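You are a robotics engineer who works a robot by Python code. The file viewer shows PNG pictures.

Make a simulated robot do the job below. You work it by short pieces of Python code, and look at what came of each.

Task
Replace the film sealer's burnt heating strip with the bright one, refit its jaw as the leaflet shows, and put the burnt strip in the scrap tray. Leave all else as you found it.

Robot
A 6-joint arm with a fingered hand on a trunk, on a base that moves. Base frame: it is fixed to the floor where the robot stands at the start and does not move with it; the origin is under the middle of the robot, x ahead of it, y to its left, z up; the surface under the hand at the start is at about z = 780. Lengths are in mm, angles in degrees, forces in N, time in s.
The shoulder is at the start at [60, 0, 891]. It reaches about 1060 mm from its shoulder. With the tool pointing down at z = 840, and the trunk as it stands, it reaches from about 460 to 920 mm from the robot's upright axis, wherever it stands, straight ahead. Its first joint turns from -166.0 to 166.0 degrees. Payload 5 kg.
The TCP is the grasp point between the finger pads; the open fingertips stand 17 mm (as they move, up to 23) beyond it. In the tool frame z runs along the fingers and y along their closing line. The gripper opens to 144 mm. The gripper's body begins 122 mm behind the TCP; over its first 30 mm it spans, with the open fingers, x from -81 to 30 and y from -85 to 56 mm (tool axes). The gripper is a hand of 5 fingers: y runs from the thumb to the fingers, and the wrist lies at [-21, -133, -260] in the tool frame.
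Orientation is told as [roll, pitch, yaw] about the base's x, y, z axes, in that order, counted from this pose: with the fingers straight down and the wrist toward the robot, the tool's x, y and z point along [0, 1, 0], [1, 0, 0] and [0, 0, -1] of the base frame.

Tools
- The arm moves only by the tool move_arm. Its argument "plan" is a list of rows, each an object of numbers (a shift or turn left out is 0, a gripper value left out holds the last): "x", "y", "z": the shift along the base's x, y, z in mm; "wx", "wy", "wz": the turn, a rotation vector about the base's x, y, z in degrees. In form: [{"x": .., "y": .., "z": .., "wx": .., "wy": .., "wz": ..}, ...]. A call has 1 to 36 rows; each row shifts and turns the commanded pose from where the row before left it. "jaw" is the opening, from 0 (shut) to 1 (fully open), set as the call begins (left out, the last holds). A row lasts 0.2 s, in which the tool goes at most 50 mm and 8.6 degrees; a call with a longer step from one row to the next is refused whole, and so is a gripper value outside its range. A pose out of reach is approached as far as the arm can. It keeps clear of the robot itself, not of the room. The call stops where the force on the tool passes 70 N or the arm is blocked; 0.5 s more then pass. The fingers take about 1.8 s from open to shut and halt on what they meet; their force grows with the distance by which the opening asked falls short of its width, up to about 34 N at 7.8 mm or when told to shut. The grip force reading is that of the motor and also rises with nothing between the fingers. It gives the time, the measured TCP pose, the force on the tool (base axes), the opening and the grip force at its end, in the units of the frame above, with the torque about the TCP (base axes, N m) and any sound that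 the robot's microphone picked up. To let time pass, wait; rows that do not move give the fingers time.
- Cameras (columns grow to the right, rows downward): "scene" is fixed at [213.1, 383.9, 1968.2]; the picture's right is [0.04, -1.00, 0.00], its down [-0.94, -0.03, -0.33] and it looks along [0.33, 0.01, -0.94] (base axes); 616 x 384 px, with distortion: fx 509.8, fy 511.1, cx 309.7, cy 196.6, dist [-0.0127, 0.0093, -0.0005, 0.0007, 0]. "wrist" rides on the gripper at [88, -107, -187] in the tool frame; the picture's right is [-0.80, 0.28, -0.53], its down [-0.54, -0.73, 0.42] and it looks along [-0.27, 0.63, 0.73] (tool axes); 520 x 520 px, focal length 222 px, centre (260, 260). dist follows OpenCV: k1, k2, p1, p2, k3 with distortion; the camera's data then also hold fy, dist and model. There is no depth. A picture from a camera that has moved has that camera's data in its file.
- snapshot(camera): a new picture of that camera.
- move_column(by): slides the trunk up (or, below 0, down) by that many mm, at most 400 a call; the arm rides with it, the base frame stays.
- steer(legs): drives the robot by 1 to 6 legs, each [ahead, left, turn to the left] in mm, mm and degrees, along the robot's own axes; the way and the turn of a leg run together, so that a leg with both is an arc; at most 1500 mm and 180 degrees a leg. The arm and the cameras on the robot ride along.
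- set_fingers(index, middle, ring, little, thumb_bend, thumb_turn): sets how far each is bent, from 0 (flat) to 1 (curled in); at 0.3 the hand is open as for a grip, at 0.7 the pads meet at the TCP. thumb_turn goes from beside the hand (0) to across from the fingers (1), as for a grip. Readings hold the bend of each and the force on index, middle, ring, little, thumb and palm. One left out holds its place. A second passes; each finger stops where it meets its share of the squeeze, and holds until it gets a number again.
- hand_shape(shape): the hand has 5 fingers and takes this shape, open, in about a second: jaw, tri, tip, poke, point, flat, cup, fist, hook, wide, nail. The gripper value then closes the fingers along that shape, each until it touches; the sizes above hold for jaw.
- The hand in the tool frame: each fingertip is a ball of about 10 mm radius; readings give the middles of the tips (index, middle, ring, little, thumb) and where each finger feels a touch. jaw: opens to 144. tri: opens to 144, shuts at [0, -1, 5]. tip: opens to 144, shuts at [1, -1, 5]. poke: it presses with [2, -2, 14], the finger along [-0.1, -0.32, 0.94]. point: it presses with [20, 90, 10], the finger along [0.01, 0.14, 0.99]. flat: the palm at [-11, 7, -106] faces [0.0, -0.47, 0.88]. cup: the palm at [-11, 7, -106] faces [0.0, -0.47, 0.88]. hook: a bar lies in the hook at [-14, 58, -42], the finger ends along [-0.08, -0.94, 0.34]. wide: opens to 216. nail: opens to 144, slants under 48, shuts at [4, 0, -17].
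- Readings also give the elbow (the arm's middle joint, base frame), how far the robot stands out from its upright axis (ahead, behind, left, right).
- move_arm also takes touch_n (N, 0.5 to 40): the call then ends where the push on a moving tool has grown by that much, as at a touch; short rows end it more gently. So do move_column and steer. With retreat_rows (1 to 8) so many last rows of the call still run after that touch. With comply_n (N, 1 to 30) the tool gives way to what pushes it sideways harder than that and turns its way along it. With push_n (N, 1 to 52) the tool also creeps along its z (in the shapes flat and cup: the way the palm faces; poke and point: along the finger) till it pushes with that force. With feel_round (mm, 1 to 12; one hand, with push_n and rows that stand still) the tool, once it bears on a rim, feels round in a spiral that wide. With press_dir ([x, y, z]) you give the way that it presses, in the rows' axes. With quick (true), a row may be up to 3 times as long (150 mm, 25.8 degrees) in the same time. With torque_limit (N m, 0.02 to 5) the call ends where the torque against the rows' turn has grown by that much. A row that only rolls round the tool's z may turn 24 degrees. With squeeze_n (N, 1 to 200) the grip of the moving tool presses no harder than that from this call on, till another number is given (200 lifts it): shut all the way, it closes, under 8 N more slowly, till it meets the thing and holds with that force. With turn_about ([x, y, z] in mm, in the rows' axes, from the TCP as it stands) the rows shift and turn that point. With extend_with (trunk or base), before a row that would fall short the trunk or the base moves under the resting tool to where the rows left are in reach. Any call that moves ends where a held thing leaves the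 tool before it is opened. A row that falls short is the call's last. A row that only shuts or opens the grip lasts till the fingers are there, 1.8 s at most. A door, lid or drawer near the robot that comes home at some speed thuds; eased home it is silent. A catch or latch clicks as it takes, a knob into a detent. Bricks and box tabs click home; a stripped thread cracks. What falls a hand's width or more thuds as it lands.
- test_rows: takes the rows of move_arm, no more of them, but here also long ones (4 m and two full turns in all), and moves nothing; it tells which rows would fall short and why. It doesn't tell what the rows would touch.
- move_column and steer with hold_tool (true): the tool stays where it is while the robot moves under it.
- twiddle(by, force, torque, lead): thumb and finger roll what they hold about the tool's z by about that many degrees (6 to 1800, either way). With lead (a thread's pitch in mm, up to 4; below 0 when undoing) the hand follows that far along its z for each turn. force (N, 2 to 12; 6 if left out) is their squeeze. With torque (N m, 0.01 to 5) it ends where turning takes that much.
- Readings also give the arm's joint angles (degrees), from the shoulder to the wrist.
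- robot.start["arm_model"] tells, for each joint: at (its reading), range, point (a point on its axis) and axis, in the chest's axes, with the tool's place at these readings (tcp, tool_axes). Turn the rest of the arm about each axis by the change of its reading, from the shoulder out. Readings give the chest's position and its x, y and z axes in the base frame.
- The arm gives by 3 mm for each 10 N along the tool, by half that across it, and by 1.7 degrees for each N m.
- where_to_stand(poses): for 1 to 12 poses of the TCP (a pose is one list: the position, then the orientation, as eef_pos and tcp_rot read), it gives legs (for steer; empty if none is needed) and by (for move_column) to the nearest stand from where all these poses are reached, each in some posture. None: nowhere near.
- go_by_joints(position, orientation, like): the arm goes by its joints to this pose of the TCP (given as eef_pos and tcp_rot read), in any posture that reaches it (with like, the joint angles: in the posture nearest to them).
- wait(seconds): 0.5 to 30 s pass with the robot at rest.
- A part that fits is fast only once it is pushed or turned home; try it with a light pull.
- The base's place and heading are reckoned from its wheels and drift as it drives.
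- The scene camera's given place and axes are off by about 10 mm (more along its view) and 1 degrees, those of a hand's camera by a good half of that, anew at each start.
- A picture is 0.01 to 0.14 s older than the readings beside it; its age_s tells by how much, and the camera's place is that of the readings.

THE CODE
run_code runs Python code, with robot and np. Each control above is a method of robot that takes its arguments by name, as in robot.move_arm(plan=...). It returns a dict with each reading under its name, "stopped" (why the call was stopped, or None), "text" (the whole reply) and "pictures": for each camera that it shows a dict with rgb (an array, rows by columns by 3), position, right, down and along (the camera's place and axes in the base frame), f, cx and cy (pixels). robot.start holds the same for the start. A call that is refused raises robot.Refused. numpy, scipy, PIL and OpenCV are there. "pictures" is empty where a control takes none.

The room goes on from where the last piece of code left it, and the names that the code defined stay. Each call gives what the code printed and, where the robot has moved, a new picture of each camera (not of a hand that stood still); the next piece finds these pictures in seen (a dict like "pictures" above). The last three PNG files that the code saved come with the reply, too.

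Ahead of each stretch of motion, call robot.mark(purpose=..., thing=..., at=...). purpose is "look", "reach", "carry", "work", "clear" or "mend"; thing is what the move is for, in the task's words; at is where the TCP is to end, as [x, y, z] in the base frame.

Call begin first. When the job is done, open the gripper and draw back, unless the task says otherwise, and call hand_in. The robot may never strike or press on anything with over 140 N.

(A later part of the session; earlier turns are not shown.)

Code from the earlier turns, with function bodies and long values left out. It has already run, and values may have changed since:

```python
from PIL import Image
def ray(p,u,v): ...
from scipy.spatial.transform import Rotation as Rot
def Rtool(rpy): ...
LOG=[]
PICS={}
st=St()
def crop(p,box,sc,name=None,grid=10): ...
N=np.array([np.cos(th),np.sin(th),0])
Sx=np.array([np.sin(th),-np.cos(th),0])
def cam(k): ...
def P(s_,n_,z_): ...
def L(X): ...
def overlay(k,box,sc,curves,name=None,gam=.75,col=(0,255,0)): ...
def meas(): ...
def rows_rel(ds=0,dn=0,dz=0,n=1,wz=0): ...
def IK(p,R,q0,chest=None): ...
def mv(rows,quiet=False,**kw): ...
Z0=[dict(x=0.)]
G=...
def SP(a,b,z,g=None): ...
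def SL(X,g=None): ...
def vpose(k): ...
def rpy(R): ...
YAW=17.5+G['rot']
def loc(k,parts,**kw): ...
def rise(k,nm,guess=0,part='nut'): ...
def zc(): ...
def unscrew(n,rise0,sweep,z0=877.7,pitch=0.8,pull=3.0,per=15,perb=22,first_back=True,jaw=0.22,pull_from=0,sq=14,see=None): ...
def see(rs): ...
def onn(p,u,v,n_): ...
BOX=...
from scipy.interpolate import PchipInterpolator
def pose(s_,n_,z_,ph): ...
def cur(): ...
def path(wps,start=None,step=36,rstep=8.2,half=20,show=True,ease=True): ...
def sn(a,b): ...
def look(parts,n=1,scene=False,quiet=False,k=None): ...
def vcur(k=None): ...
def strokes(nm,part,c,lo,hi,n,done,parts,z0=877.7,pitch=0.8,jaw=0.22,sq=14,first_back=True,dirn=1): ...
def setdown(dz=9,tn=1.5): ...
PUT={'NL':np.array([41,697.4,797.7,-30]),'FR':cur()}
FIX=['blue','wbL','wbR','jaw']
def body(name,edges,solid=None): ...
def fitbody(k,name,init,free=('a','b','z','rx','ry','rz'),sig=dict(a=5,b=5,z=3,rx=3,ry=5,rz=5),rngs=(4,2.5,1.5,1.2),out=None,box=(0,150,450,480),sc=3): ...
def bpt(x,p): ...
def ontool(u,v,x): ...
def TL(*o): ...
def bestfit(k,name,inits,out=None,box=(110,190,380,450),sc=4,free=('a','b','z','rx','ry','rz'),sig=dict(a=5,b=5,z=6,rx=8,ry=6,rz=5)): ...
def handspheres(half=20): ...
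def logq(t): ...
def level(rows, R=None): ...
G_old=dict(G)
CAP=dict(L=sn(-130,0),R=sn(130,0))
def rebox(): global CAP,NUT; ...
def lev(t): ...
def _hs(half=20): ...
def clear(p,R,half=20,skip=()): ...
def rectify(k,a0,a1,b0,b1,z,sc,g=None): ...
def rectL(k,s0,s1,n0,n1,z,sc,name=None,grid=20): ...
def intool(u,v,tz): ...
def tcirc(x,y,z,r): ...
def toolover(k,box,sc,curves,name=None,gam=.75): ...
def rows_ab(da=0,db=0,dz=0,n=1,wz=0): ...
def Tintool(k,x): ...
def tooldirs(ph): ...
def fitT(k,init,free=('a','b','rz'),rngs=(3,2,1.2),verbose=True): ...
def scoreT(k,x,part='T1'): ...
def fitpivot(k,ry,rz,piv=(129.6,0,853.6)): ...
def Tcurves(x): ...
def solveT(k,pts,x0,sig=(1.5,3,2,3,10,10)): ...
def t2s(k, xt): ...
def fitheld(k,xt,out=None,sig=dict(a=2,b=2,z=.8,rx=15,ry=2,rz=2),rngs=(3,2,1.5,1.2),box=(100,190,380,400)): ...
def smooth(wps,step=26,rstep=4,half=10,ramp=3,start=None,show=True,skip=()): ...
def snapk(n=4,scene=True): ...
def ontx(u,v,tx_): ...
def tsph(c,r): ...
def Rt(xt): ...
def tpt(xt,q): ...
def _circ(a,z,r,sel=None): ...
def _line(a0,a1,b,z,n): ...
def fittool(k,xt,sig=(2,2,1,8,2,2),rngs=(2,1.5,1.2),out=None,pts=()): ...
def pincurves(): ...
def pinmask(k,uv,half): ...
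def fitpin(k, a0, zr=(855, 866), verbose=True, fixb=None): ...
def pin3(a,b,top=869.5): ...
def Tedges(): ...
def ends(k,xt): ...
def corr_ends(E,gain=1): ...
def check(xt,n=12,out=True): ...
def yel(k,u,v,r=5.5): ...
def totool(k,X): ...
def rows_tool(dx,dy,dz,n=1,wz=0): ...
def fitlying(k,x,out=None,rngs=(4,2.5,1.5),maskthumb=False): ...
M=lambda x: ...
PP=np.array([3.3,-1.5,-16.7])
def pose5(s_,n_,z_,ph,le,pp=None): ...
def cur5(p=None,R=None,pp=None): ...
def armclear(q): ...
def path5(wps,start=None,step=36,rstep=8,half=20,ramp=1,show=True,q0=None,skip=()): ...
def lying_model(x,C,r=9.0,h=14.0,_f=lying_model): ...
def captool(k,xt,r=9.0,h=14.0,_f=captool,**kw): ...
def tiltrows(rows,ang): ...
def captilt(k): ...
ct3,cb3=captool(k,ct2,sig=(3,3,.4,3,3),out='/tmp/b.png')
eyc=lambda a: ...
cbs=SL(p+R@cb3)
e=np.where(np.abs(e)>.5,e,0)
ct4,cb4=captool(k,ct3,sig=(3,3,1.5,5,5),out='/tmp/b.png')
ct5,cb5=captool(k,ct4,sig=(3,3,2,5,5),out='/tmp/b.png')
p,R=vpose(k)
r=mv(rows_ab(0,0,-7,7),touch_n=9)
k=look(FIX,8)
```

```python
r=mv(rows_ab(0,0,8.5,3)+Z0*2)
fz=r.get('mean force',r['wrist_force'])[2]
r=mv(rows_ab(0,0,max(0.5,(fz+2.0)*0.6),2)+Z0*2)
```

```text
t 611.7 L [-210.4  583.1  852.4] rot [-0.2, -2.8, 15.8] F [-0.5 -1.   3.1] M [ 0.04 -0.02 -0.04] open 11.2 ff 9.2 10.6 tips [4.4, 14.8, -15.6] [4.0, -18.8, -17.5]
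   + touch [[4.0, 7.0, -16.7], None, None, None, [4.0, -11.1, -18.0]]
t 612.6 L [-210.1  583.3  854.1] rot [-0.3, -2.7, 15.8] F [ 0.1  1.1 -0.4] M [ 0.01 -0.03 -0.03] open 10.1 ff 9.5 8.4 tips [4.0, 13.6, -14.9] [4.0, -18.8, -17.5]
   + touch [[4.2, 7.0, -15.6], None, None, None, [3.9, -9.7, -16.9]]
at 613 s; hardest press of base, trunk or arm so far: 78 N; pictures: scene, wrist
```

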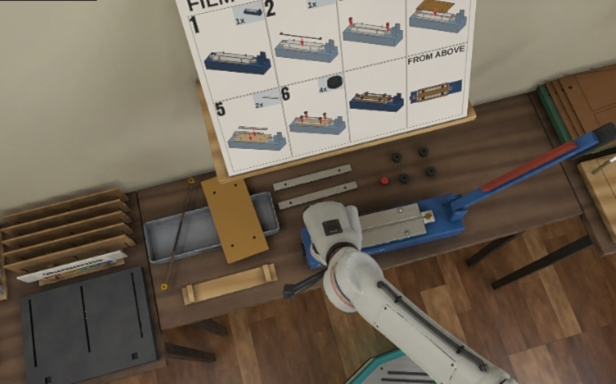

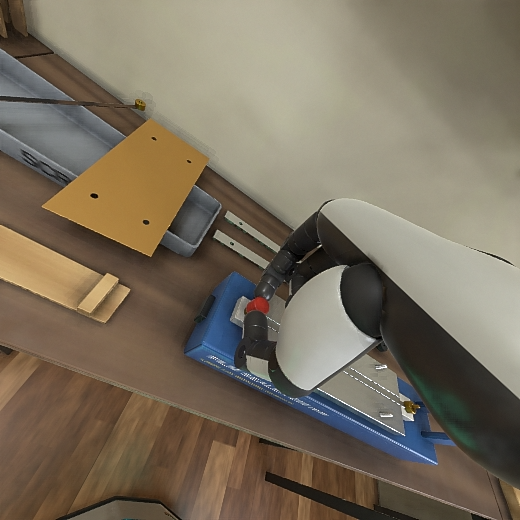

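```python
r=mv(rows_ab(0,0,2.0,1)+Z0*3)
robot.mark(purpose='clear',thing='left red cap',at=P(*sn(-125,10),880).round(1).tolist())
r=mv(rows_ab(0,0,-1.0,1)+Z0*1,jaw=0.19)
k=look(FIX,8)
ct5,cb5=captool(k,np.r_[totool(k,SP(-130.8,0.1,875.3)),captilt(k)],sig=(.3,.3,3,.5,.5),out='/tmp/b.png')
p,R=vpose(k);print('cap top',SL(p+R@ct5[:3]).round(2))
# compare with the cap as first found
for q in ('176','183'):
    a_=-130.8 if q=='176' else 130
    c_,_=captool(q,np.r_[totool(q,SP(a_,0.1,875.3)),captilt(q)],sig=(.3,.3,3,.5,.5));p,R=vpose(q);print(q,SL(p+R@c_[:3]).round(2))
```

```text
t 613.5 L [-210.   581.5  854.4] rot [-0.3, -2.7, 15.8] F [-0.4  1.3 -3.6] M [ 0.   -0.02 -0.02] open 9.2 ff 9.2 7.4 tips [3.6, 15.3, -15.0] [4.0, -18.8, -17.5]
   + touch [[4.1, 6.9, -15.3], None, None, None, [4.4, -9.8, -16.6]]
t 614.4 L [-209.4  582.   856.2] rot [-0.3, -2.7, 15.8] F [0.1 0.5 0.8] M [-0.02  0.01 -0.01] open 16.5 ff 0.0 0.0 tips [4.2, 19.3, -14.7] [2.8, -23.1, -18.7]
244 vision [-124.86    1.21  855.62] [-0.05 -2.81  0.09] read [-1.247e+02 -2.000e-01  8.562e+02] [-0.3 -2.7  0. ]
top [  5.7   -0.22 -20.49   2.99   0.  ] bottom [ 5.7  -0.95 -6.51] sd [0.22 0.25 0.48 0.49 0.49] n 57
cap top [-1.3058e+02 -2.0000e-02  8.7608e+02]
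top [-0.19 -3.09 -1.24  0.45 -0.11] bottom [-0.21 -3.2  12.76] sd [0.22 0.24 0.49 0.47 0.48] n 63
176 [-1.3068e+02  1.9000e-01  8.7596e+02]
top [ 0.26  1.2  -0.16  0.05  0.5 ] bottom [ 0.38  1.19 13.84] sd [0.21 0.23 0.49 0.47 0.48] n 62
183 [1.3017e+02 1.2000e-01 8.7612e+02]
at 614 s; hardest press of base, trunk or arm so far: 78 N; pictures: scene, wrist, b.png
```

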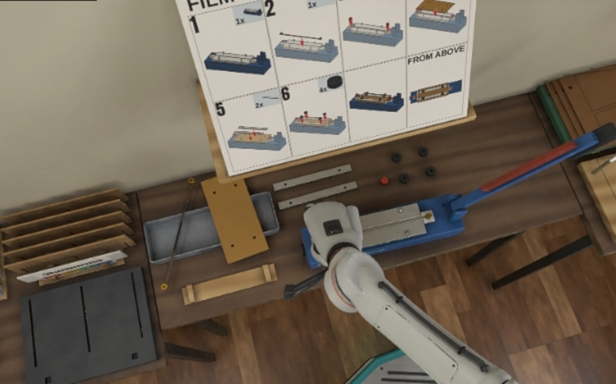

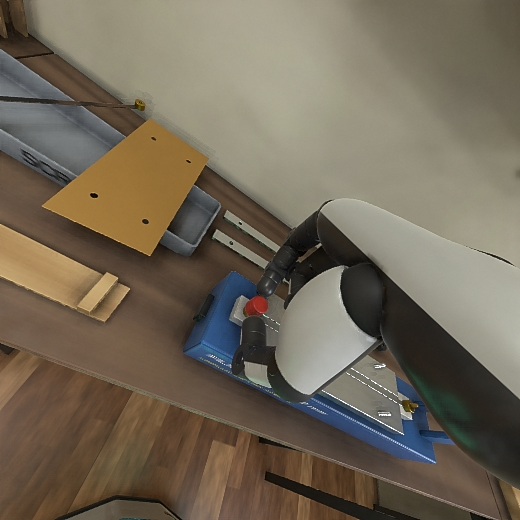

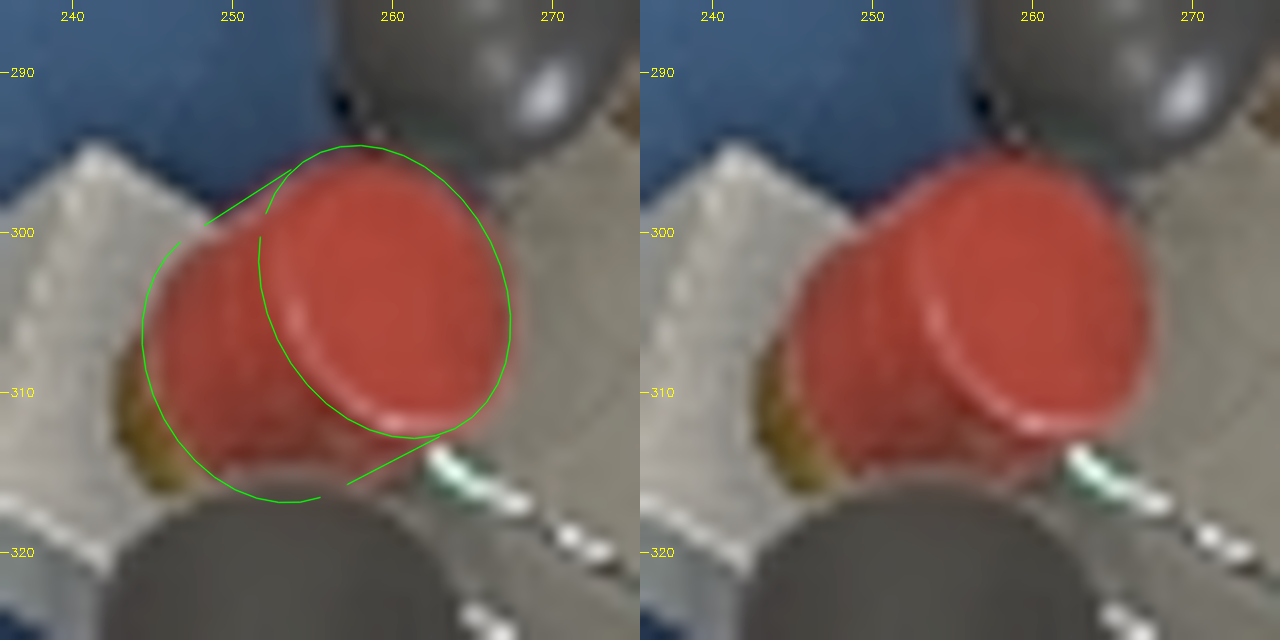

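```python
_hs0=_hs
def _hs(half=20):
    if st.r['shape']!='nail': return _hs0(half)
    S_=[(3.6,half,-16,9.5),(3.6,half+13,-20,9.5),(3.6,half+23,-26,10),(3.6,half+33,-35,10),(3.6,half+41,-56,11),(3,-half-2,-18,10.5),(3,-half-14,-22,11),(3,-half-27,-27,14),(4,-half-33,-50,15),(5,-57,-85,22),(5,-45,-110,30)]
    S_+=[(5,35,-105,18),(-21,-91,-204,45),(-21,-133,-260,48),(88,-107,-187,22),(-25,-45,-160,45),(-50,-30,-150,34)]
    for x,y,z in((-14,13,-46),(-38,9,-55),(-59,8,-62)):
        S_+=[(x,y,z,12),(x,y-24,z-19,11),(x-2,y+11,z-20,12),(x-5,y+22,z-41,17)]
    return np.array(S_,float)
BOX['capL']=(CAP['L'][0]-9,CAP['L'][0]+9,CAP['L'][1]-9,CAP['L'][1]+9,853,876.3);BOX.pop('pinL',None)
cR=sn(130.1,0.1)
for le in(0,8,12,16):
    for ph in(-10,0,10,20,27,35):
        c=clear(*pose5(*cR,869,ph,le),23,skip=('pinR',));print(le,ph,{k_:round(v) for k_,v in c.items() if v<30})
t=np.linspace(0,1,2)
pc_=[SP(np.array([170.5,198.5,198.5,170.5,170.5]),np.full(5,b),np.array([840.3,840.3,908,908,840.3])) for b in(-26.5,-15,15,26.5)]
overlay('222',(340,345,440,435),10,pc_,'/tmp/a.png');
```

```text
0 -10 {'base': 18, 'jaw': 3, 'posts': -12, 'lever': -24}
0 0 {'base': 18, 'jaw': 3, 'posts': -12, 'lever': -16}
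0 10 {'base': 18, 'jaw': 3, 'posts': -11, 'lever': -13}
0 20 {'base': 18, 'jaw': 3, 'posts': -8, 'lever': -10}
0 27 {'base': 18, 'jaw': 3, 'posts': -4, 'studs': 26, 'lever': -5}
0 35 {'base': 18, 'jaw': 3, 'posts': 2, 'studs': 20, 'lever': -3}
8 -10 {'base': 18, 'jaw': 3, 'posts': -7, 'lever': -14}
8 0 {'base': 18, 'jaw': 3, 'posts': -6, 'lever': -9}
8 10 {'base': 18, 'jaw': 3, 'posts': -4, 'lever': -1}
8 20 {'base': 18, 'jaw': 3, 'posts': -1, 'lever': 0}
8 27 {'base': 18, 'jaw': 3, 'posts': 2, 'studs': 25, 'lever': 3}
8 35 {'base': 18, 'jaw': 3, 'posts': 3, 'studs': 19, 'lever': 8}
12 -10 {'base': 18, 'jaw': 3, 'posts': -3, 'lever': -9}
12 0 {'base': 18, 'jaw': 3, 'posts': -2, 'lever': -5}
12 10 {'base': 18, 'jaw': 3, 'posts': 0, 'lever': 2}
12 20 {'base': 18, 'jaw': 3, 'posts': 3, 'studs': 30, 'lever': 5}
12 27 {'base': 18, 'jaw': 3, 'posts': 5, 'studs': 24, 'lever': 7}
12 35 {'base': 18, 'jaw': 3, 'posts': 4, 'studs': 19, 'lever': 11}
16 -10 {'base': 18, 'jaw': 3, 'posts': 1, 'lever': -3}
16 0 {'base': 18, 'jaw': 3, 'posts': 2, 'lever': 0}
16 10 {'base': 18, 'jaw': 3, 'posts': 4, 'lever': 5}
16 20 {'base': 18, 'jaw': 3, 'posts': 6, 'studs': 29, 'lever': 11}
16 27 {'base': 18, 'jaw': 3, 'posts': 9, 'studs': 24, 'lever': 12}
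16 35 {'base': 18, 'jaw': 3, 'posts': 4, 'studs': 17, 'lever': 15}
at 614 s; hardest press of base, trunk or arm so far: 78 N; pictures: a.png
```

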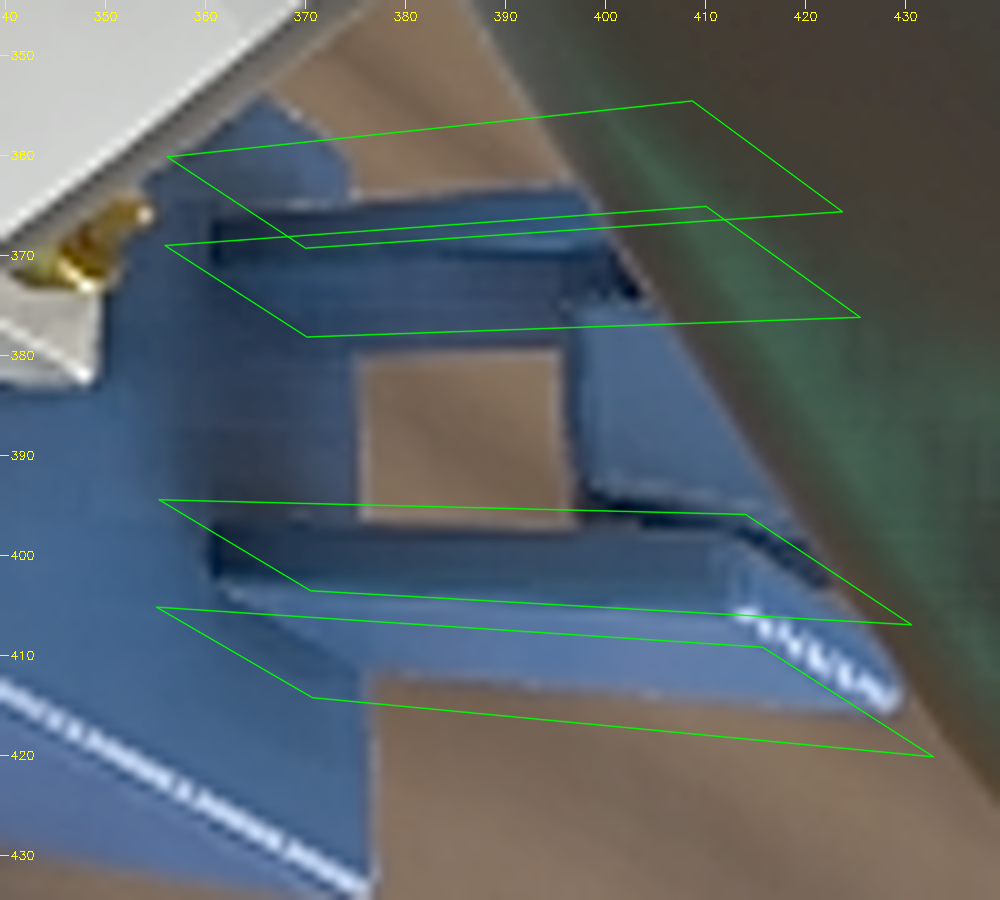

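```python
def onb(k,u,v,b,g=None):
    o,d=ray(cam(k),u,v);o2=SL(o,g or G);d2=SL(o+d,g or G)-o2;return o2+d2*(b-o2[1])/d2[1]
print('post',onb('222',361,402.7,-21).round(1),onb('222',413.5,405.5,-21).round(1),onb('222',429,415,-21).round(1))
print('lever end',onb('222',398,393.5,-13).round(1),onb('222',397,376,13).round(1))
Go=dict(G);Go.update({q:G_old[q] for q in('cs','cn','rot')})
for nm,uv,b in(('face low far',(239.5,214),14),('face low near',(248.5,218.5),-14),('pad base',(280,128.7),8),('pad top far',(287,132.5),8),('pad top near',(295,132.7),-8),('pad near up',(361,0),-8),('face near',(290,133),-14)):
    print(nm,onb('118',*uv,b,Go).round(1))
print('182 pad',onb('182',384.5,381,-8).round(1),onb('182',382.5,412,-8).round(1))
crop(PICS['182'],(270,350,480,500),6,'/tmp/a.png');
```

```text
post [178.4 -21.  842.1] [178.1 -21.  902.2] [202.9 -21.  903.1]
lever end [170.7 -13.  892.2] [190.5  13.  881.1]
face low far [157.6  14.  910.7]
face low near [188.9 -14.  878.7]
pad base [225.2   8.  974.9]
pad top far [204.1   8.  984.5]
pad top near [227.4  -8.  979.3]
pad near up [ 293.6   -8.  1072.8]
face near [252.5 -14.  966.1]
182 pad [207.2  -8.  991.2] [232.6  -8.  973.6]
at 614 s; hardest press of base, trunk or arm so far: 78 N; pictures: a.png
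```

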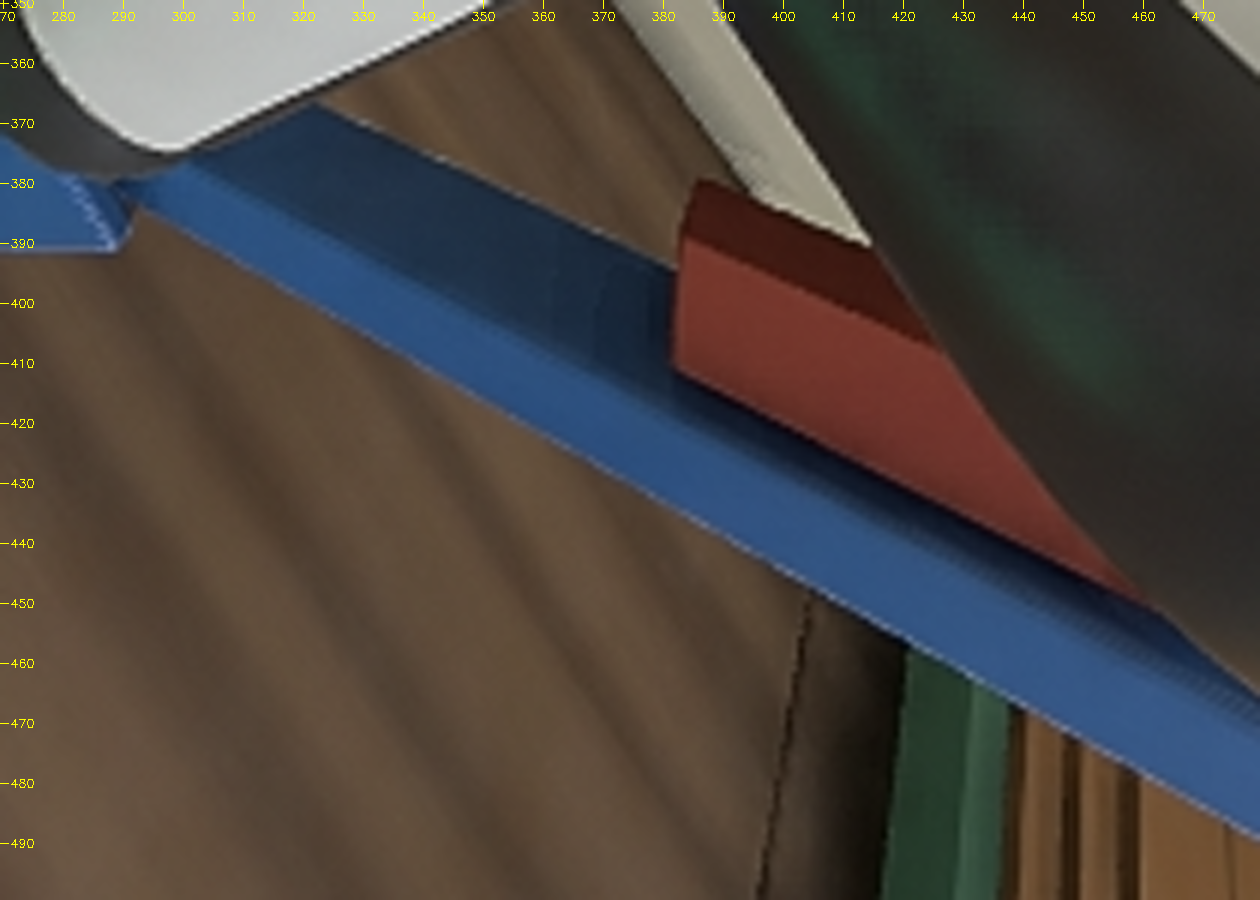

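```python
def clear(p,R,half=20,skip=()):
    S_=handspheres(half);X=p+S_[:,:3]@R.T;Q=np.c_[X@Sx,X@N,X[:,2]];out={}
    bd=lambda Q,lo,hi:(np.linalg.norm(np.maximum(np.maximum(np.array(lo)-Q,Q-np.array(hi)),0),axis=1)-S_[:,3]).min()
    for k,b in BOX.items():
        if k in skip or k=='posts': continue
        out[k]=bd(Q,b[::2],b[1::2])
    A_=np.array([SL(x) for x in X]);out['posts']=bd(A_,(177,-22,840),(205,22,904))
    u=np.array([221,312.])/np.hypot(221,312);D=A_[:,[0,2]]-[183.5,893];Lq=np.c_[D@u,A_[:,1],D@[-u[1],u[0]]]
    out['lever']=min(bd(Lq,(-10,-15,-18),(390,15,4)),bd(Lq,(90,-7,0),(300,7,27)))
    return out
for le in(0,6,10):
    for ph in(10,20,27,35,42):
        c=clear(*pose5(*cR,868,ph,le),23,skip=('pinR',));print(le,ph,{k_:round(v) for k_,v in c.items() if v<30})
```

```text
0 10 {'base': 17, 'jaw': 2, 'posts': -3, 'lever': -4}
0 20 {'base': 17, 'jaw': 2, 'posts': 1, 'lever': -4}
0 27 {'base': 17, 'jaw': 2, 'studs': 26, 'posts': 6, 'lever': -4}
0 35 {'base': 17, 'jaw': 2, 'studs': 20, 'posts': 10, 'lever': -3}
0 42 {'base': 17, 'jaw': 2, 'studs': 16, 'posts': 4, 'lever': -1}
6 10 {'base': 17, 'jaw': 2, 'posts': 2, 'lever': 1}
6 20 {'base': 17, 'jaw': 2, 'posts': 6, 'lever': 9}
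6 27 {'base': 17, 'jaw': 2, 'studs': 25, 'posts': 9, 'lever': 9}
6 35 {'base': 17, 'jaw': 2, 'studs': 19, 'posts': 11, 'lever': 9}
6 42 {'base': 17, 'jaw': 2, 'studs': 15, 'posts': 5, 'lever': 9}
10 10 {'base': 17, 'jaw': 2, 'posts': 6, 'lever': 5}
10 20 {'base': 17, 'jaw': 2, 'studs': 30, 'posts': 9, 'lever': 12}
10 27 {'base': 17, 'jaw': 2, 'studs': 24, 'posts': 11, 'lever': 15}
10 35 {'base': 17, 'jaw': 2, 'studs': 18, 'posts': 12, 'lever': 16}
10 42 {'base': 17, 'jaw': 2, 'studs': 14, 'posts': 6, 'lever': 12}
at 614 s; hardest press of base, trunk or arm so far: 78 N; pictures: none, as the robot has not moved
```

```python
def pose6(s_,n_,z_,ph,le=0,ro=0,pp=None):
    R=Rtool([0,0,YAW+ph])@Rot.from_euler('x',-ro,degrees=True).as_matrix()@Rot.from_euler('y',-le,degrees=True).as_matrix();return P(s_,n_,z_)-R@(PP if pp is None else pp),R
def cur6(p=None,R=None,pp=None):
    p=meas() if p is None else p;R=Rtool(st.r['tcp_rot']) if R is None else R
    y=R[:,1];ph=np.degrees(np.arctan2(y[1],y[0]))-YAW;ro=np.arcsin(y[2])
    return np.r_[L(p+R@(PP if pp is None else pp)),(ph+180)%360-180,np.degrees(np.arcsin(-R[2,0]/np.cos(ro))),np.degrees(ro)]
def path6(wps,start=None,step=36,rstep=8,half=20,ramp=1,show=True,skip=(),pp=None):
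    W=np.array([cur6(pp=pp) if start is None else start]+[list(w) for w in wps],float)
    d=np.maximum(np.linalg.norm(np.diff(W[:,:3],axis=0),axis=1)/step,np.linalg.norm(np.diff(W[:,3:],axis=0),axis=1)/rstep);u=np.r_[0,np.cumsum(np.maximum(d,1e-3))]
    f=PchipInterpolator(u,W);uu=np.linspace(0,u[-1],800);Q=f(uu)
    c=np.r_[0,np.cumsum(np.maximum(np.linalg.norm(np.diff(Q[:,:3],axis=0),axis=1)/step,np.linalg.norm(np.diff(Q[:,3:],axis=0),axis=1)/rstep))]
    n=max(1,int(np.ceil(c[-1]+ramp)));i=np.arange(n);w=np.minimum(1,np.minimum(i+1,n-i)/(ramp+1))
    cc=np.r_[0,np.cumsum(w)]/w.sum()*c[-1];Ps=[pose6(*q,pp=pp) for q in f(np.interp(cc,c,uu))];rows=[]
    for (p0,R0_),(p1,R1) in zip(Ps[:-1],Ps[1:]):
        v=p1-p0;w_=Rot.from_matrix(R1@R0_.T).as_rotvec(degrees=True);rows.append(dict(zip(('x','y','z','wx','wy','wz'),map(float,np.r_[v,w_]))))
    if show:
        m={};q=np.array(st.r['joint angles'],float)
        for w_ in f(np.linspace(0,u[-1],40)):
            p,R=pose6(*w_,pp=pp);q,cost=IK(p,R,q)
            for k_,v in {**clear(p,R,half,skip),**armclear(q)}.items(): m[k_]=min(m.get(k_,1e9),v)
        print(len(rows),'rows; clearance',{k_:round(v) for k_,v in m.items() if v<30},'q',q.round())
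    return rows
c=cur6();print(c.round(2),np.abs(pose6(*c)[1]-Rtool(st.r['tcp_rot'])).max())
cp=PUT['capR']
robot.mark(purpose='reach',thing='right red cap',at=pose6(*cp,791,28,4,2.7)[0].round(1).tolist())
r=mv(rows_ab(-2,0.7,0,1),jaw=0.2)
c=cur6()
rows=path6([(c[0],c[1],892,c[3],0,2.7),(-150,620,900,4,1,2.7),(-50,685,872,18,3,2.7),(cp[0]-3,cp[1],832,27,4,2.7),(*cp,812,28,4,2.7)],half=25)
r=mv(rows+Z0)
k=look(FIX,8)
p,R=vpose(k)
ct,cb=captool(k,np.r_[totool(k,P(*cp,794)),captilt(k)],out='/tmp/a.png');print(L(p+R@ct[:3]).round(1),cur6(p,R).round(1))
```

```text
[-2.1283e+02  5.7982e+02  8.7279e+02 -1.9500e+00  3.0000e-01  2.7000e+00] 2.220446049250313e-16
t 615.2 L [-212.4  583.   855.8] rot [-0.3, -2.7, 15.8] F [ 0.2  0.5 -0.4] M [ 0.01 -0.   -0.03] open 29.7 ff 0.0 0.0 tips [2.6, 24.6, -15.7] [2.8, -26.3, -17.9]
10 rows; clearance {'base': 9, 'jaw': 6, 'studs': 11, 'table': 22, 'pNL': 22, 'pcapR': 11, 'capL': 6} q [-12.  18.   0. 101.  28.  35. -71.]
t 617.7 L [ -7.2 707.8 795.2] rot [-3.7, -2.7, 45.7] F [-0.5  0.4  1.1] M [ 0.01 -0.01  0.03] open 29.7 ff 0.1 0.0 tips [2.6, 24.6, -15.7] [2.8, -26.3, -17.9]
245 vision [ 74.94 133.06 794.88] [-3.75 -2.81 29.93] read [ 73.6 131.7 795.2] [-3.7 -2.7 29.9]
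top [ 4.45 -1.81  0.2   2.82  3.75] bottom [ 5.36 -2.49 14.15] sd [0.25 0.3  0.49 0.01 0.01] n 49
[ -8.8 705.5 794.3] [ -8.5 705.1 811.2  27.9   3.8   2.8]
at 618 s; hardest press of base, trunk or arm so far: 78 N; pictures: scene, wrist, a.png
```

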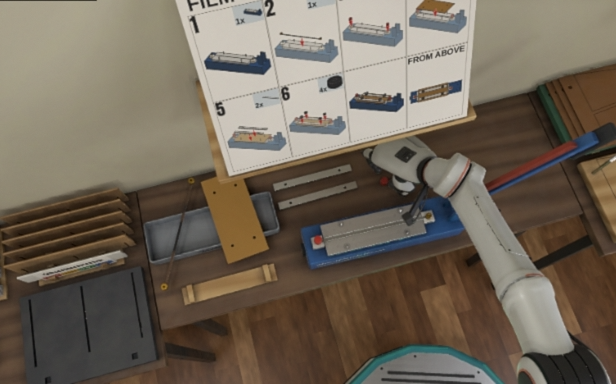

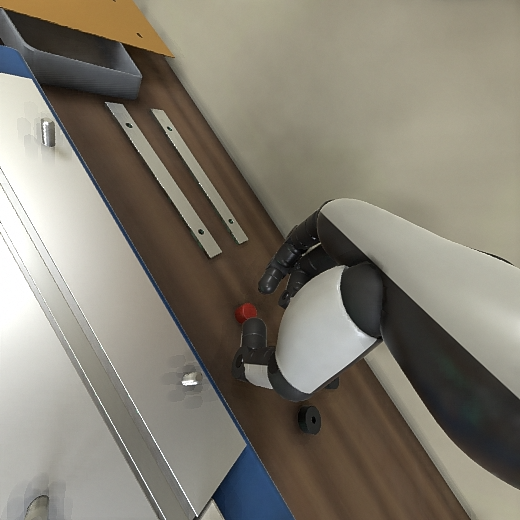

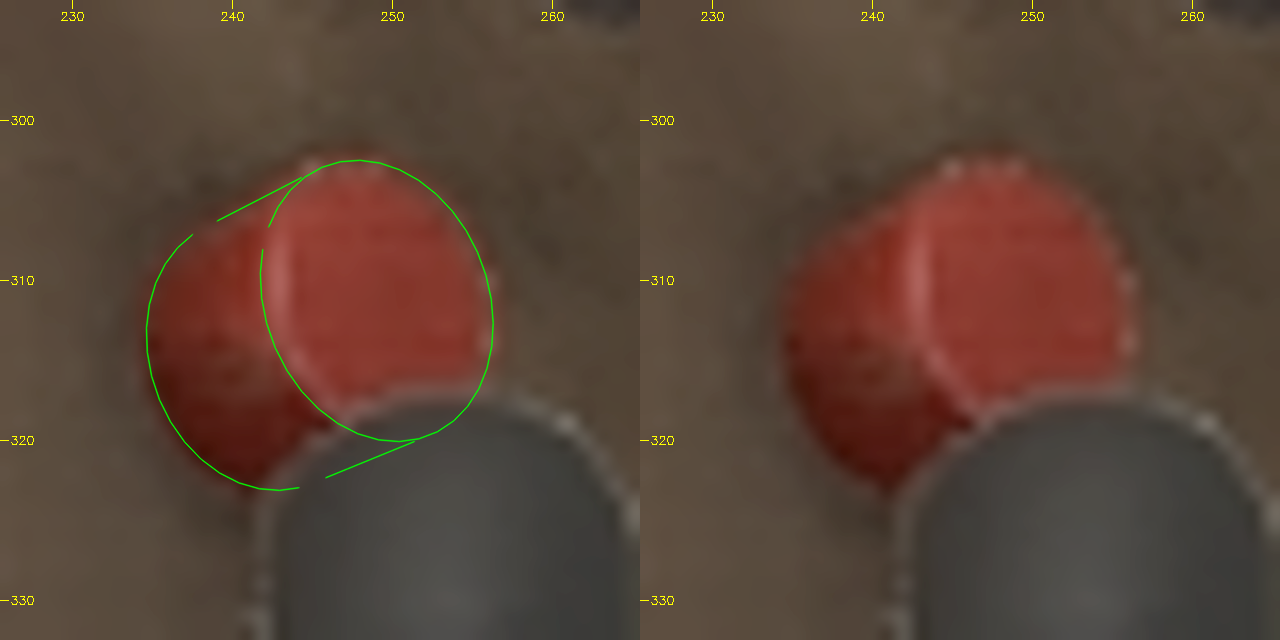

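```python
cpos=L(p+R@ct[:3])[:2];v=cur6(p,R);d=cpos-v[:2]
r=mv(rows_rel(d[0],d[1],-7,1)+rows_rel(0,0,-8,2)+rows_rel(0,0,-7,4),touch_n=1.5)
k=look(FIX,8);p,R=vpose(k)
ct,cb=captool(k,np.r_[totool(k,P(*cpos,794)),captilt(k)],out='/tmp/a.png');print(L(p+R@ct[:3]).round(1),cur6(p,R).round(1))
print('tips',[L(p+R@np.array(st.r['fingertips'][i])).round(1) for i in(0,4)])
```

```text
t 620.0 L [ -4.5 708.3 774.5] rot [-3.8, -2.6, 45.6] F [ 0.7 -0.5  2.1] M [-0.05  0.01  0.02] open 29.8 ff 0.0 1.8 tips [2.6, 24.6, -15.7] [3.3, -24.9, -18.3]
   STOP stopped in row 7: the force on the tool changed by as much as was asked; the commanded pose now lies on the row's line, as far along as the tool got
   + touch [None, None, None, None, [3.6, -25.8, -7.7]]
246 vision [ 76.33 133.95 775.48] [-3.68 -2.72 29.93] read [ 76.2 132.3 774.5] [-3.8 -2.6 29.8]
top [  4.89  -0.78 -19.     2.72   3.67] bottom [ 5.79 -1.45 -5.05] sd [0.25 0.31 0.48 0.01 0.01] n 58
[ -8.9 705.7 794.1] [ -7.1 706.  791.8  27.9   3.7   2.7]
tips [array([-18.8, 729.3, 792.1]), array([  3.9, 685.2, 792.3])]
at 620 s; hardest press of base, trunk or arm so far: 78 N; pictures: scene, wrist, a.png
```

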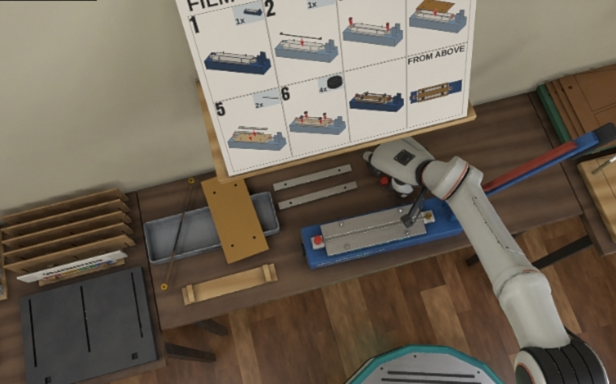

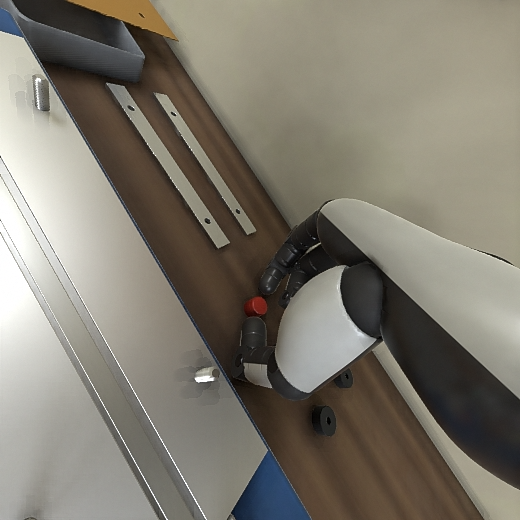

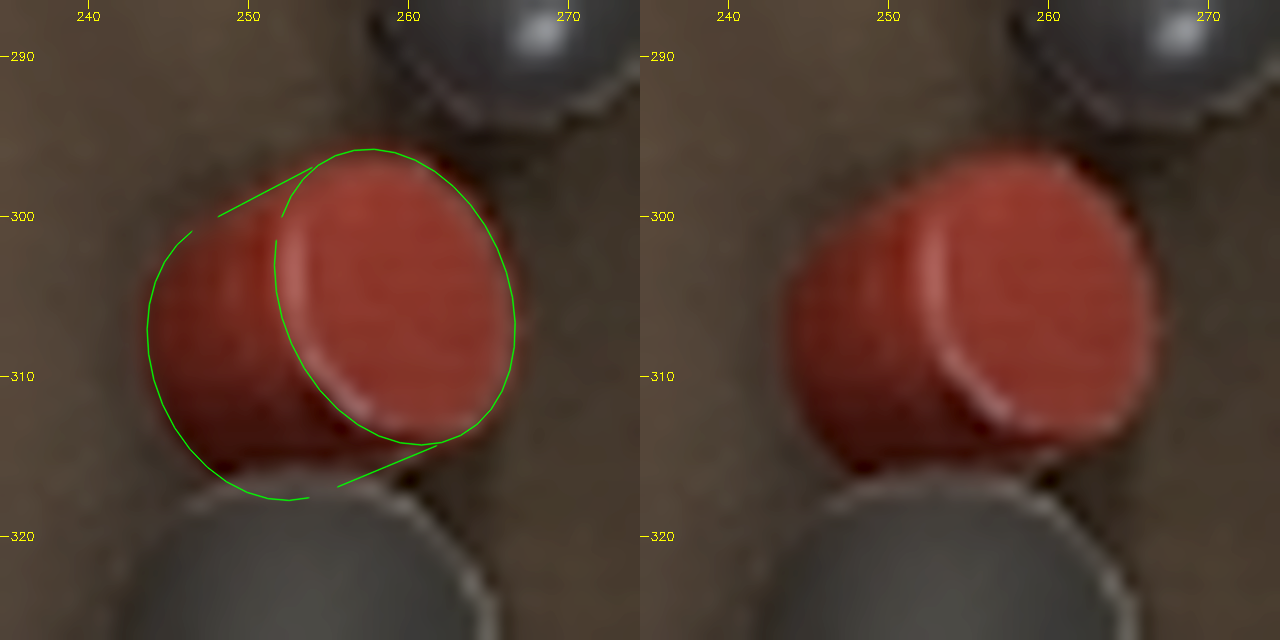

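```python
import inspect
print(cur6())
print(list(BOX.keys()))
```

```text
[ -7.33062352 704.28723968 790.85960762  27.85120098   3.8
   2.6       ]
['shelf', 'brack', 'wall', 'base', 'jaw', 'posts', 'trayN', 'trayF', 'trayR', 'left', 'rack', 'studs', 'holder', 'inlet', 'table', 'sheet', 'pinR', 'pNL', 'pFL', 'pNR', 'pFR', 'pcapR', 'bars', 'capL']
at 620 s; hardest press of base, trunk or arm so far: 78 N; pictures: none, as the robot has not moved
```

```python
print(ct)
k=snapk()
print(k)
from PIL import Image
Image.fromarray(np.clip(PICS[k]['rgb'],0,255).astype(np.uint8)).resize((1040,1040),Image.LANCZOS).save('w.png')
Image.fromarray(np.clip(PICS['S'+k]['rgb'],0,255).astype(np.uint8)).resize((1232,768),Image.LANCZOS).save('s.png')
```

```text
[  4.89485799  -0.78093677 -19.00405064   2.72333788   3.67346505]
247
at 620 s; hardest press of base, trunk or arm so far: 78 N; pictures: w.png, s.png
```

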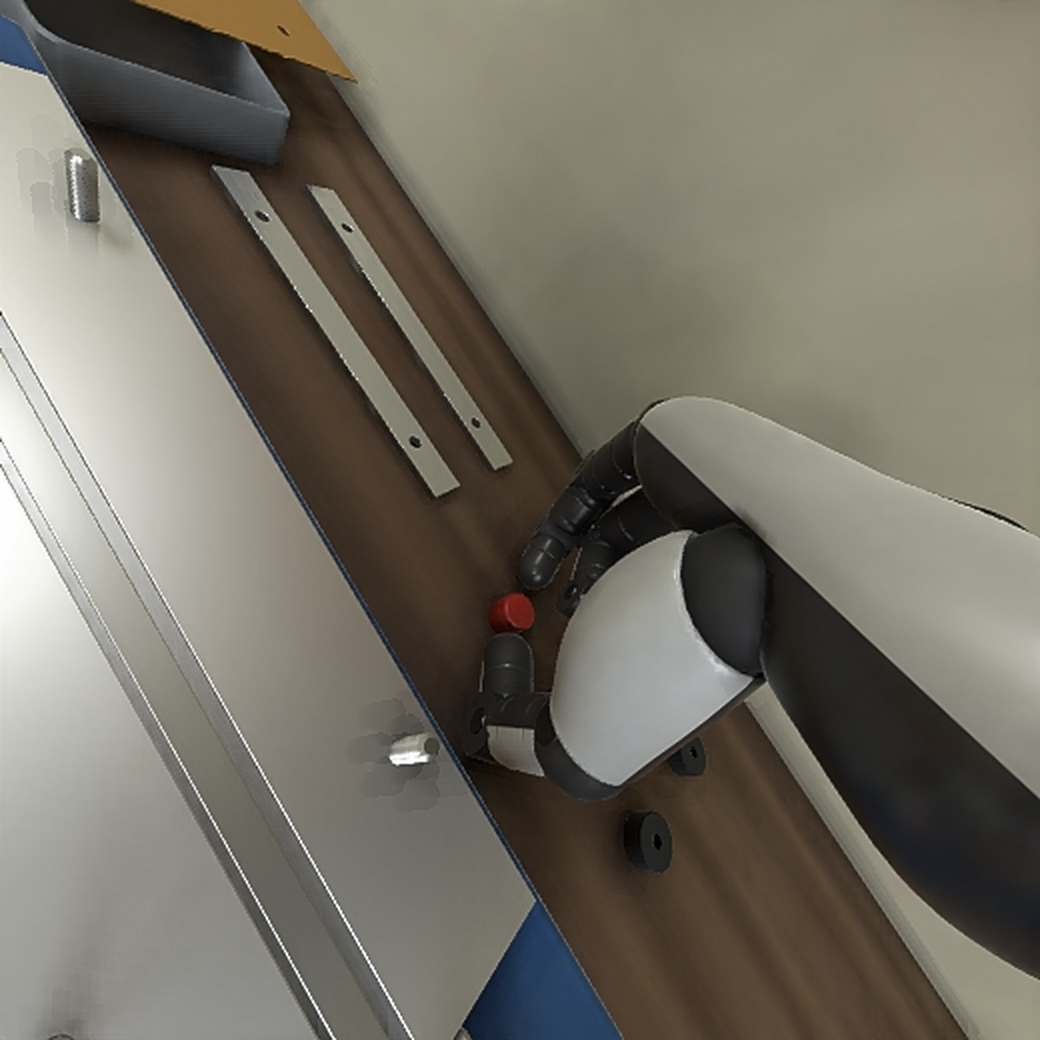

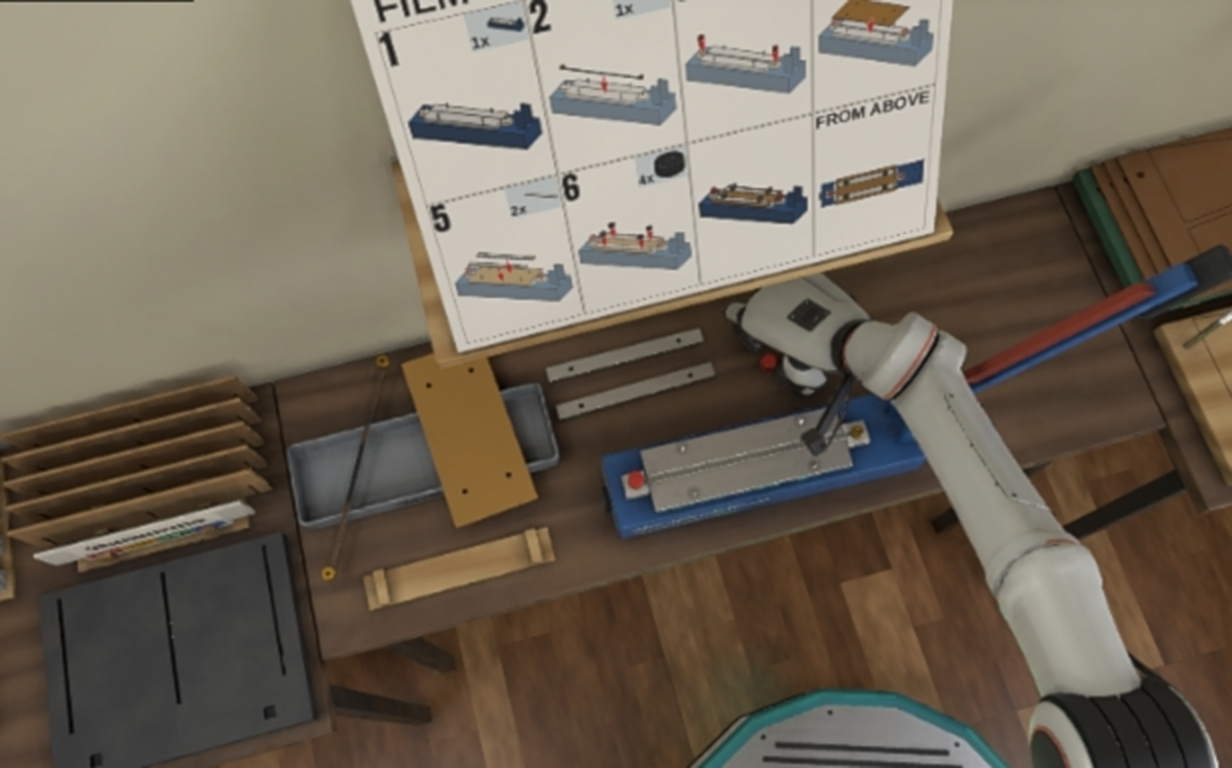

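```python
for r in LOG[-22:]:
    print('t',r['t'],'L',L(r['eef_pos']).round(1),'rot',r['tcp_rot'],'F',L(r.get('mean force',r['wrist_force'])).round(1),'open',r['opening'],'ff',r['finger forces'][0],r['finger forces'][4],'tips',r['fingertips'][0],r['fingertips'][4],r['stopped'],r.get('sound',''))
ct,cb=captool('247',ct,out='c.png')
```

```text
t 585.7 L [-198.9  672.1  775.5] rot [15.2, -2.4, 100.8] F [0.4 0.6 0.4] open 24.9 ff 0.1 0.6 tips [3.0, 23.1, -16.9] [3.0, -24.6, -17.7] stopped in row 7: the force on the tool changed by as much as was asked; the commanded pose now lies on the row's line, as far along as the tool got 
t 587.6 L [-199.9  668.2  776.1] rot [15.3, -2.3, 100.8] F [-0.   0.2  0.2] open 13.1 ff 2.6 2.5 tips [3.5, 16.2, -16.0] [3.1, -17.7, -18.4] None 
t 588.4 L [-199.8  670.1  778.1] rot [15.2, -2.4, 100.9] F [-0.2 -1.1  0.6] open 13.1 ff 2.6 2.5 tips [3.5, 16.2, -16.0] [3.1, -17.7, -18.4] None 
t 592.2 L [-29.9 738.7 790.8] rot [-54.0, -1.2, 10.1] F [-0.3 -0.3  0.3] open 12.5 ff 2.3 2.2 tips [3.5, 16.2, -16.0] [3.1, -17.7, -18.4] None 
t 593.9 L [-30.6 738.4 786.1] rot [-54.2, -1.2, 10.2] F [-0.7  0.1  1.7] open 12.5 ff 2.4 4.2 tips [3.5, 16.2, -16.0] [3.1, -17.7, -18.4] stopped in row 5: the force on the tool changed by as much as was asked; the commanded pose now lies on the row's line, as far along as the tool got 
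t 595.2 L [-30.5 738.1 786.2] rot [-54.2, -1.2, 10.2] F [0.1 0.3 0.6] open 20.9 ff 0.0 0.9 tips [3.6, 19.6, -16.6] [3.3, -23.2, -17.3] None 
t 597.2 L [-43.9 741.6 783.4] rot [-0.1, -0.4, 12.2] F [-0.9  0.4 -1.1] open 29.6 ff 0.0 0.0 tips [3.6, 25.3, -16.0] [2.9, -27.2, -18.1] None 
t 598.8 L [-42.4 741.6 774.9] rot [-0.1, -2.8, 12.3] F [ 0.1 -0.7  0.3] open 29.7 ff 0.0 0.3 tips [3.6, 25.3, -16.0] [2.9, -27.2, -18.1] stopped in row 5: the force on the tool changed by as much as was asked; the commanded pose now lies on the row's line, as far along as the tool got 
t 600.9 L [-41.7 742.9 773.7] rot [-0.1, -2.8, 12.3] F [-0.3  0.1  1.7] open 14.4 ff 3.6 3.9 tips [4.6, 14.7, -16.7] [3.2, -19.5, -17.8] None 
t 601.6 L [-41.9 743.3 777.9] rot [-0.1, -2.9, 12.2] F [-1.   0.4 -0.1] open 13.7 ff 2.5 2.5 tips [4.6, 14.7, -16.7] [3.2, -19.5, -17.8] None 
t 604.1 L [-213.6  583.5  868.3] rot [-0.2, -2.7, 15.7] F [0.5 0.2 0.6] open 13.7 ff 2.6 2.7 tips [4.6, 14.7, -16.7] [3.2, -19.5, -17.8] None 
t 605.0 L [-209.6  584.   865.7] rot [0.0, -2.7, 15.7] F [-0.6 -0.  -0.5] open 13.7 ff 2.7 2.7 tips [4.6, 14.7, -16.7] [3.2, -19.5, -17.8] None 
t 606.9 L [-211.6  583.3  855.7] rot [-0.1, -2.7, 15.7] F [ 0.4 -0.1 -0.5] open 13.7 ff 2.7 2.7 tips [4.6, 14.7, -16.7] [3.2, -19.5, -17.8] None 
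t 608.8 L [-211.   582.5  854.4] rot [-0.1, -2.9, 15.8] F [-0.6  0.3  5.1] open 11.3 ff 11.3 10.6 tips [4.6, 14.7, -16.7] [4.6, -19.2, -18.3] None 
t 610.7 L [-208.6  582.5  850.5] rot [0.1, -3.1, 15.9] F [-0.6  0.3 13.4] open 12.7 ff 12.0 12.1 tips [4.4, 14.8, -15.6] [3.6, -18.3, -19.1] None 
t 611.7 L [-210.4  583.1  852.4] rot [-0.2, -2.8, 15.8] F [-0.5 -1.   3.1] open 11.2 ff 9.2 10.6 tips [4.4, 14.8, -15.6] [4.0, -18.8, -17.5] None 
t 612.6 L [-210.1  583.3  854.1] rot [-0.3, -2.7, 15.8] F [ 0.1  1.1 -0.4] open 10.1 ff 9.5 8.4 tips [4.0, 13.6, -14.9] [4.0, -18.8, -17.5] None 
t 613.5 L [-210.   581.5  854.4] rot [-0.3, -2.7, 15.8] F [-0.4  1.3 -3.6] open 9.2 ff 9.2 7.4 tips [3.6, 15.3, -15.0] [4.0, -18.8, -17.5] None 
t 614.4 L [-209.4  582.   856.2] rot [-0.3, -2.7, 15.8] F [0.1 0.5 0.8] open 16.5 ff 0.0 0.0 tips [4.2, 19.3, -14.7] [2.8, -23.1, -18.7] None 
t 615.2 L [-212.4  583.   855.8] rot [-0.3, -2.7, 15.8] F [ 0.2  0.5 -0.4] open 29.7 ff 0.0 0.0 tips [2.6, 24.6, -15.7] [2.8, -26.3, -17.9] None 
t 617.7 L [ -7.2 707.8 795.2] rot [-3.7, -2.7, 45.7] F [-0.5  0.4  1.1] open 29.7 ff 0.1 0.0 tips [2.6, 24.6, -15.7] [2.8, -26.3, -17.9] None 
t 620.0 L [ -4.5 708.3 774.5] rot [-3.8, -2.6, 45.6] F [ 0.7 -0.5  2.1] open 29.8 ff 0.0 1.8 tips [2.6, 24.6, -15.7] [3.3, -24.9, -18.3] stopped in row 7: the force on the tool changed by as much as was asked; the commanded pose now lies on the row's line, as far along as the tool got 
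top [  4.92  -0.81 -19.06   2.72   3.67] bottom [ 5.82 -1.47 -5.1 ] sd [0.25 0.31 0.48 0.01 0.01] n 58
at 620 s; hardest press of base, trunk or arm so far: 78 N; pictures: c.png
```

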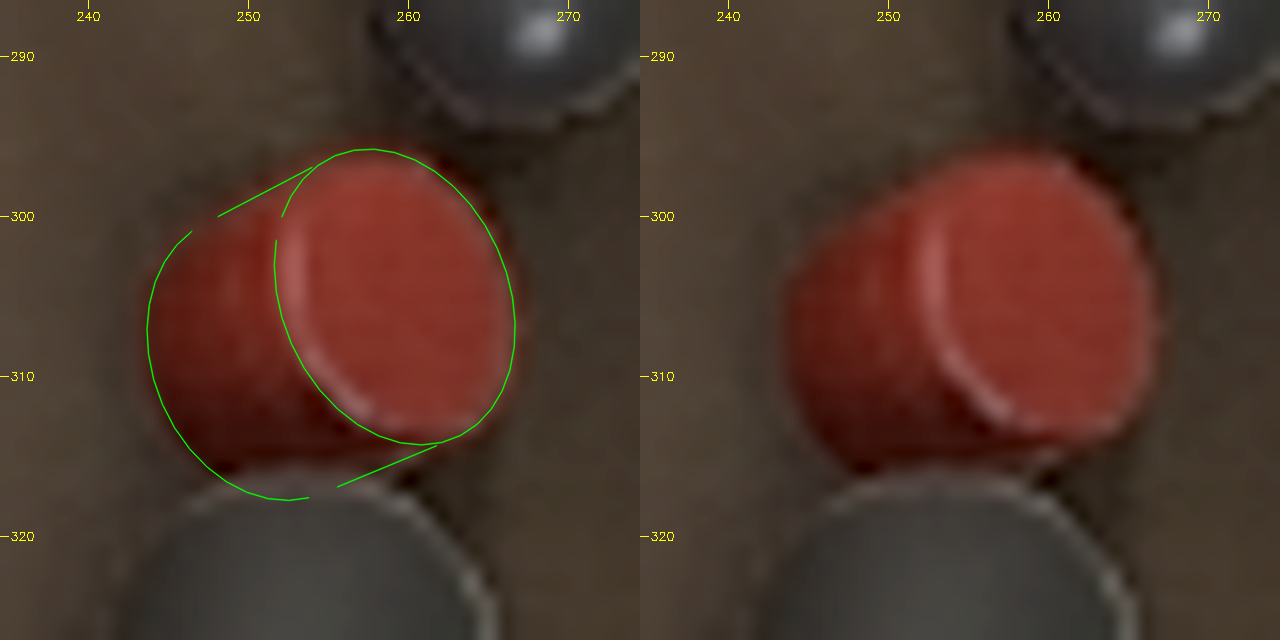

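```python
robot.mark(purpose='reach',thing='right red cap',at=list(map(float,P(-3.5,709,773.6))))
r=mv(rows_tool(1.5,0.2,0,2)+rows_tool(0,0,-0.8,3)+[dict(Z0) for _ in range(4)] if isinstance(Z0,dict) else rows_tool(1.5,0.2,0,2)+rows_tool(0,0,-0.8,3)+Z0*4,jaw=0,squeeze_n=3.5)
k=snapk(scene=False);ct,cb=captool(k,[3.5,-1.5,-19.5,2.7,3.7],sig=(3,3,1,2,2),out='c.png')
```

```text
t 622.7 L [ -7.8 708.8 776.3] rot [-3.8, -2.8, 45.6] F [ 0.8 -0.4  2.5] M [-0.03  0.03 -0.01] open 12.8 ff 4.9 4.0 tips [4.7, 14.4, -15.9] [2.8, -20.2, -18.7]
   + touch [[5.7, 8.0, -12.6], None, None, None, [4.2, -11.8, -14.4]]
top [  3.87  -0.12 -19.65   3.21   4.7 ] bottom [ 5.01 -0.91 -5.71] sd [0.42 0.55 0.88 1.37 1.13] n 47
at 623 s; hardest press of base, trunk or arm so far: 78 N; pictures: scene, wrist, c.png
```

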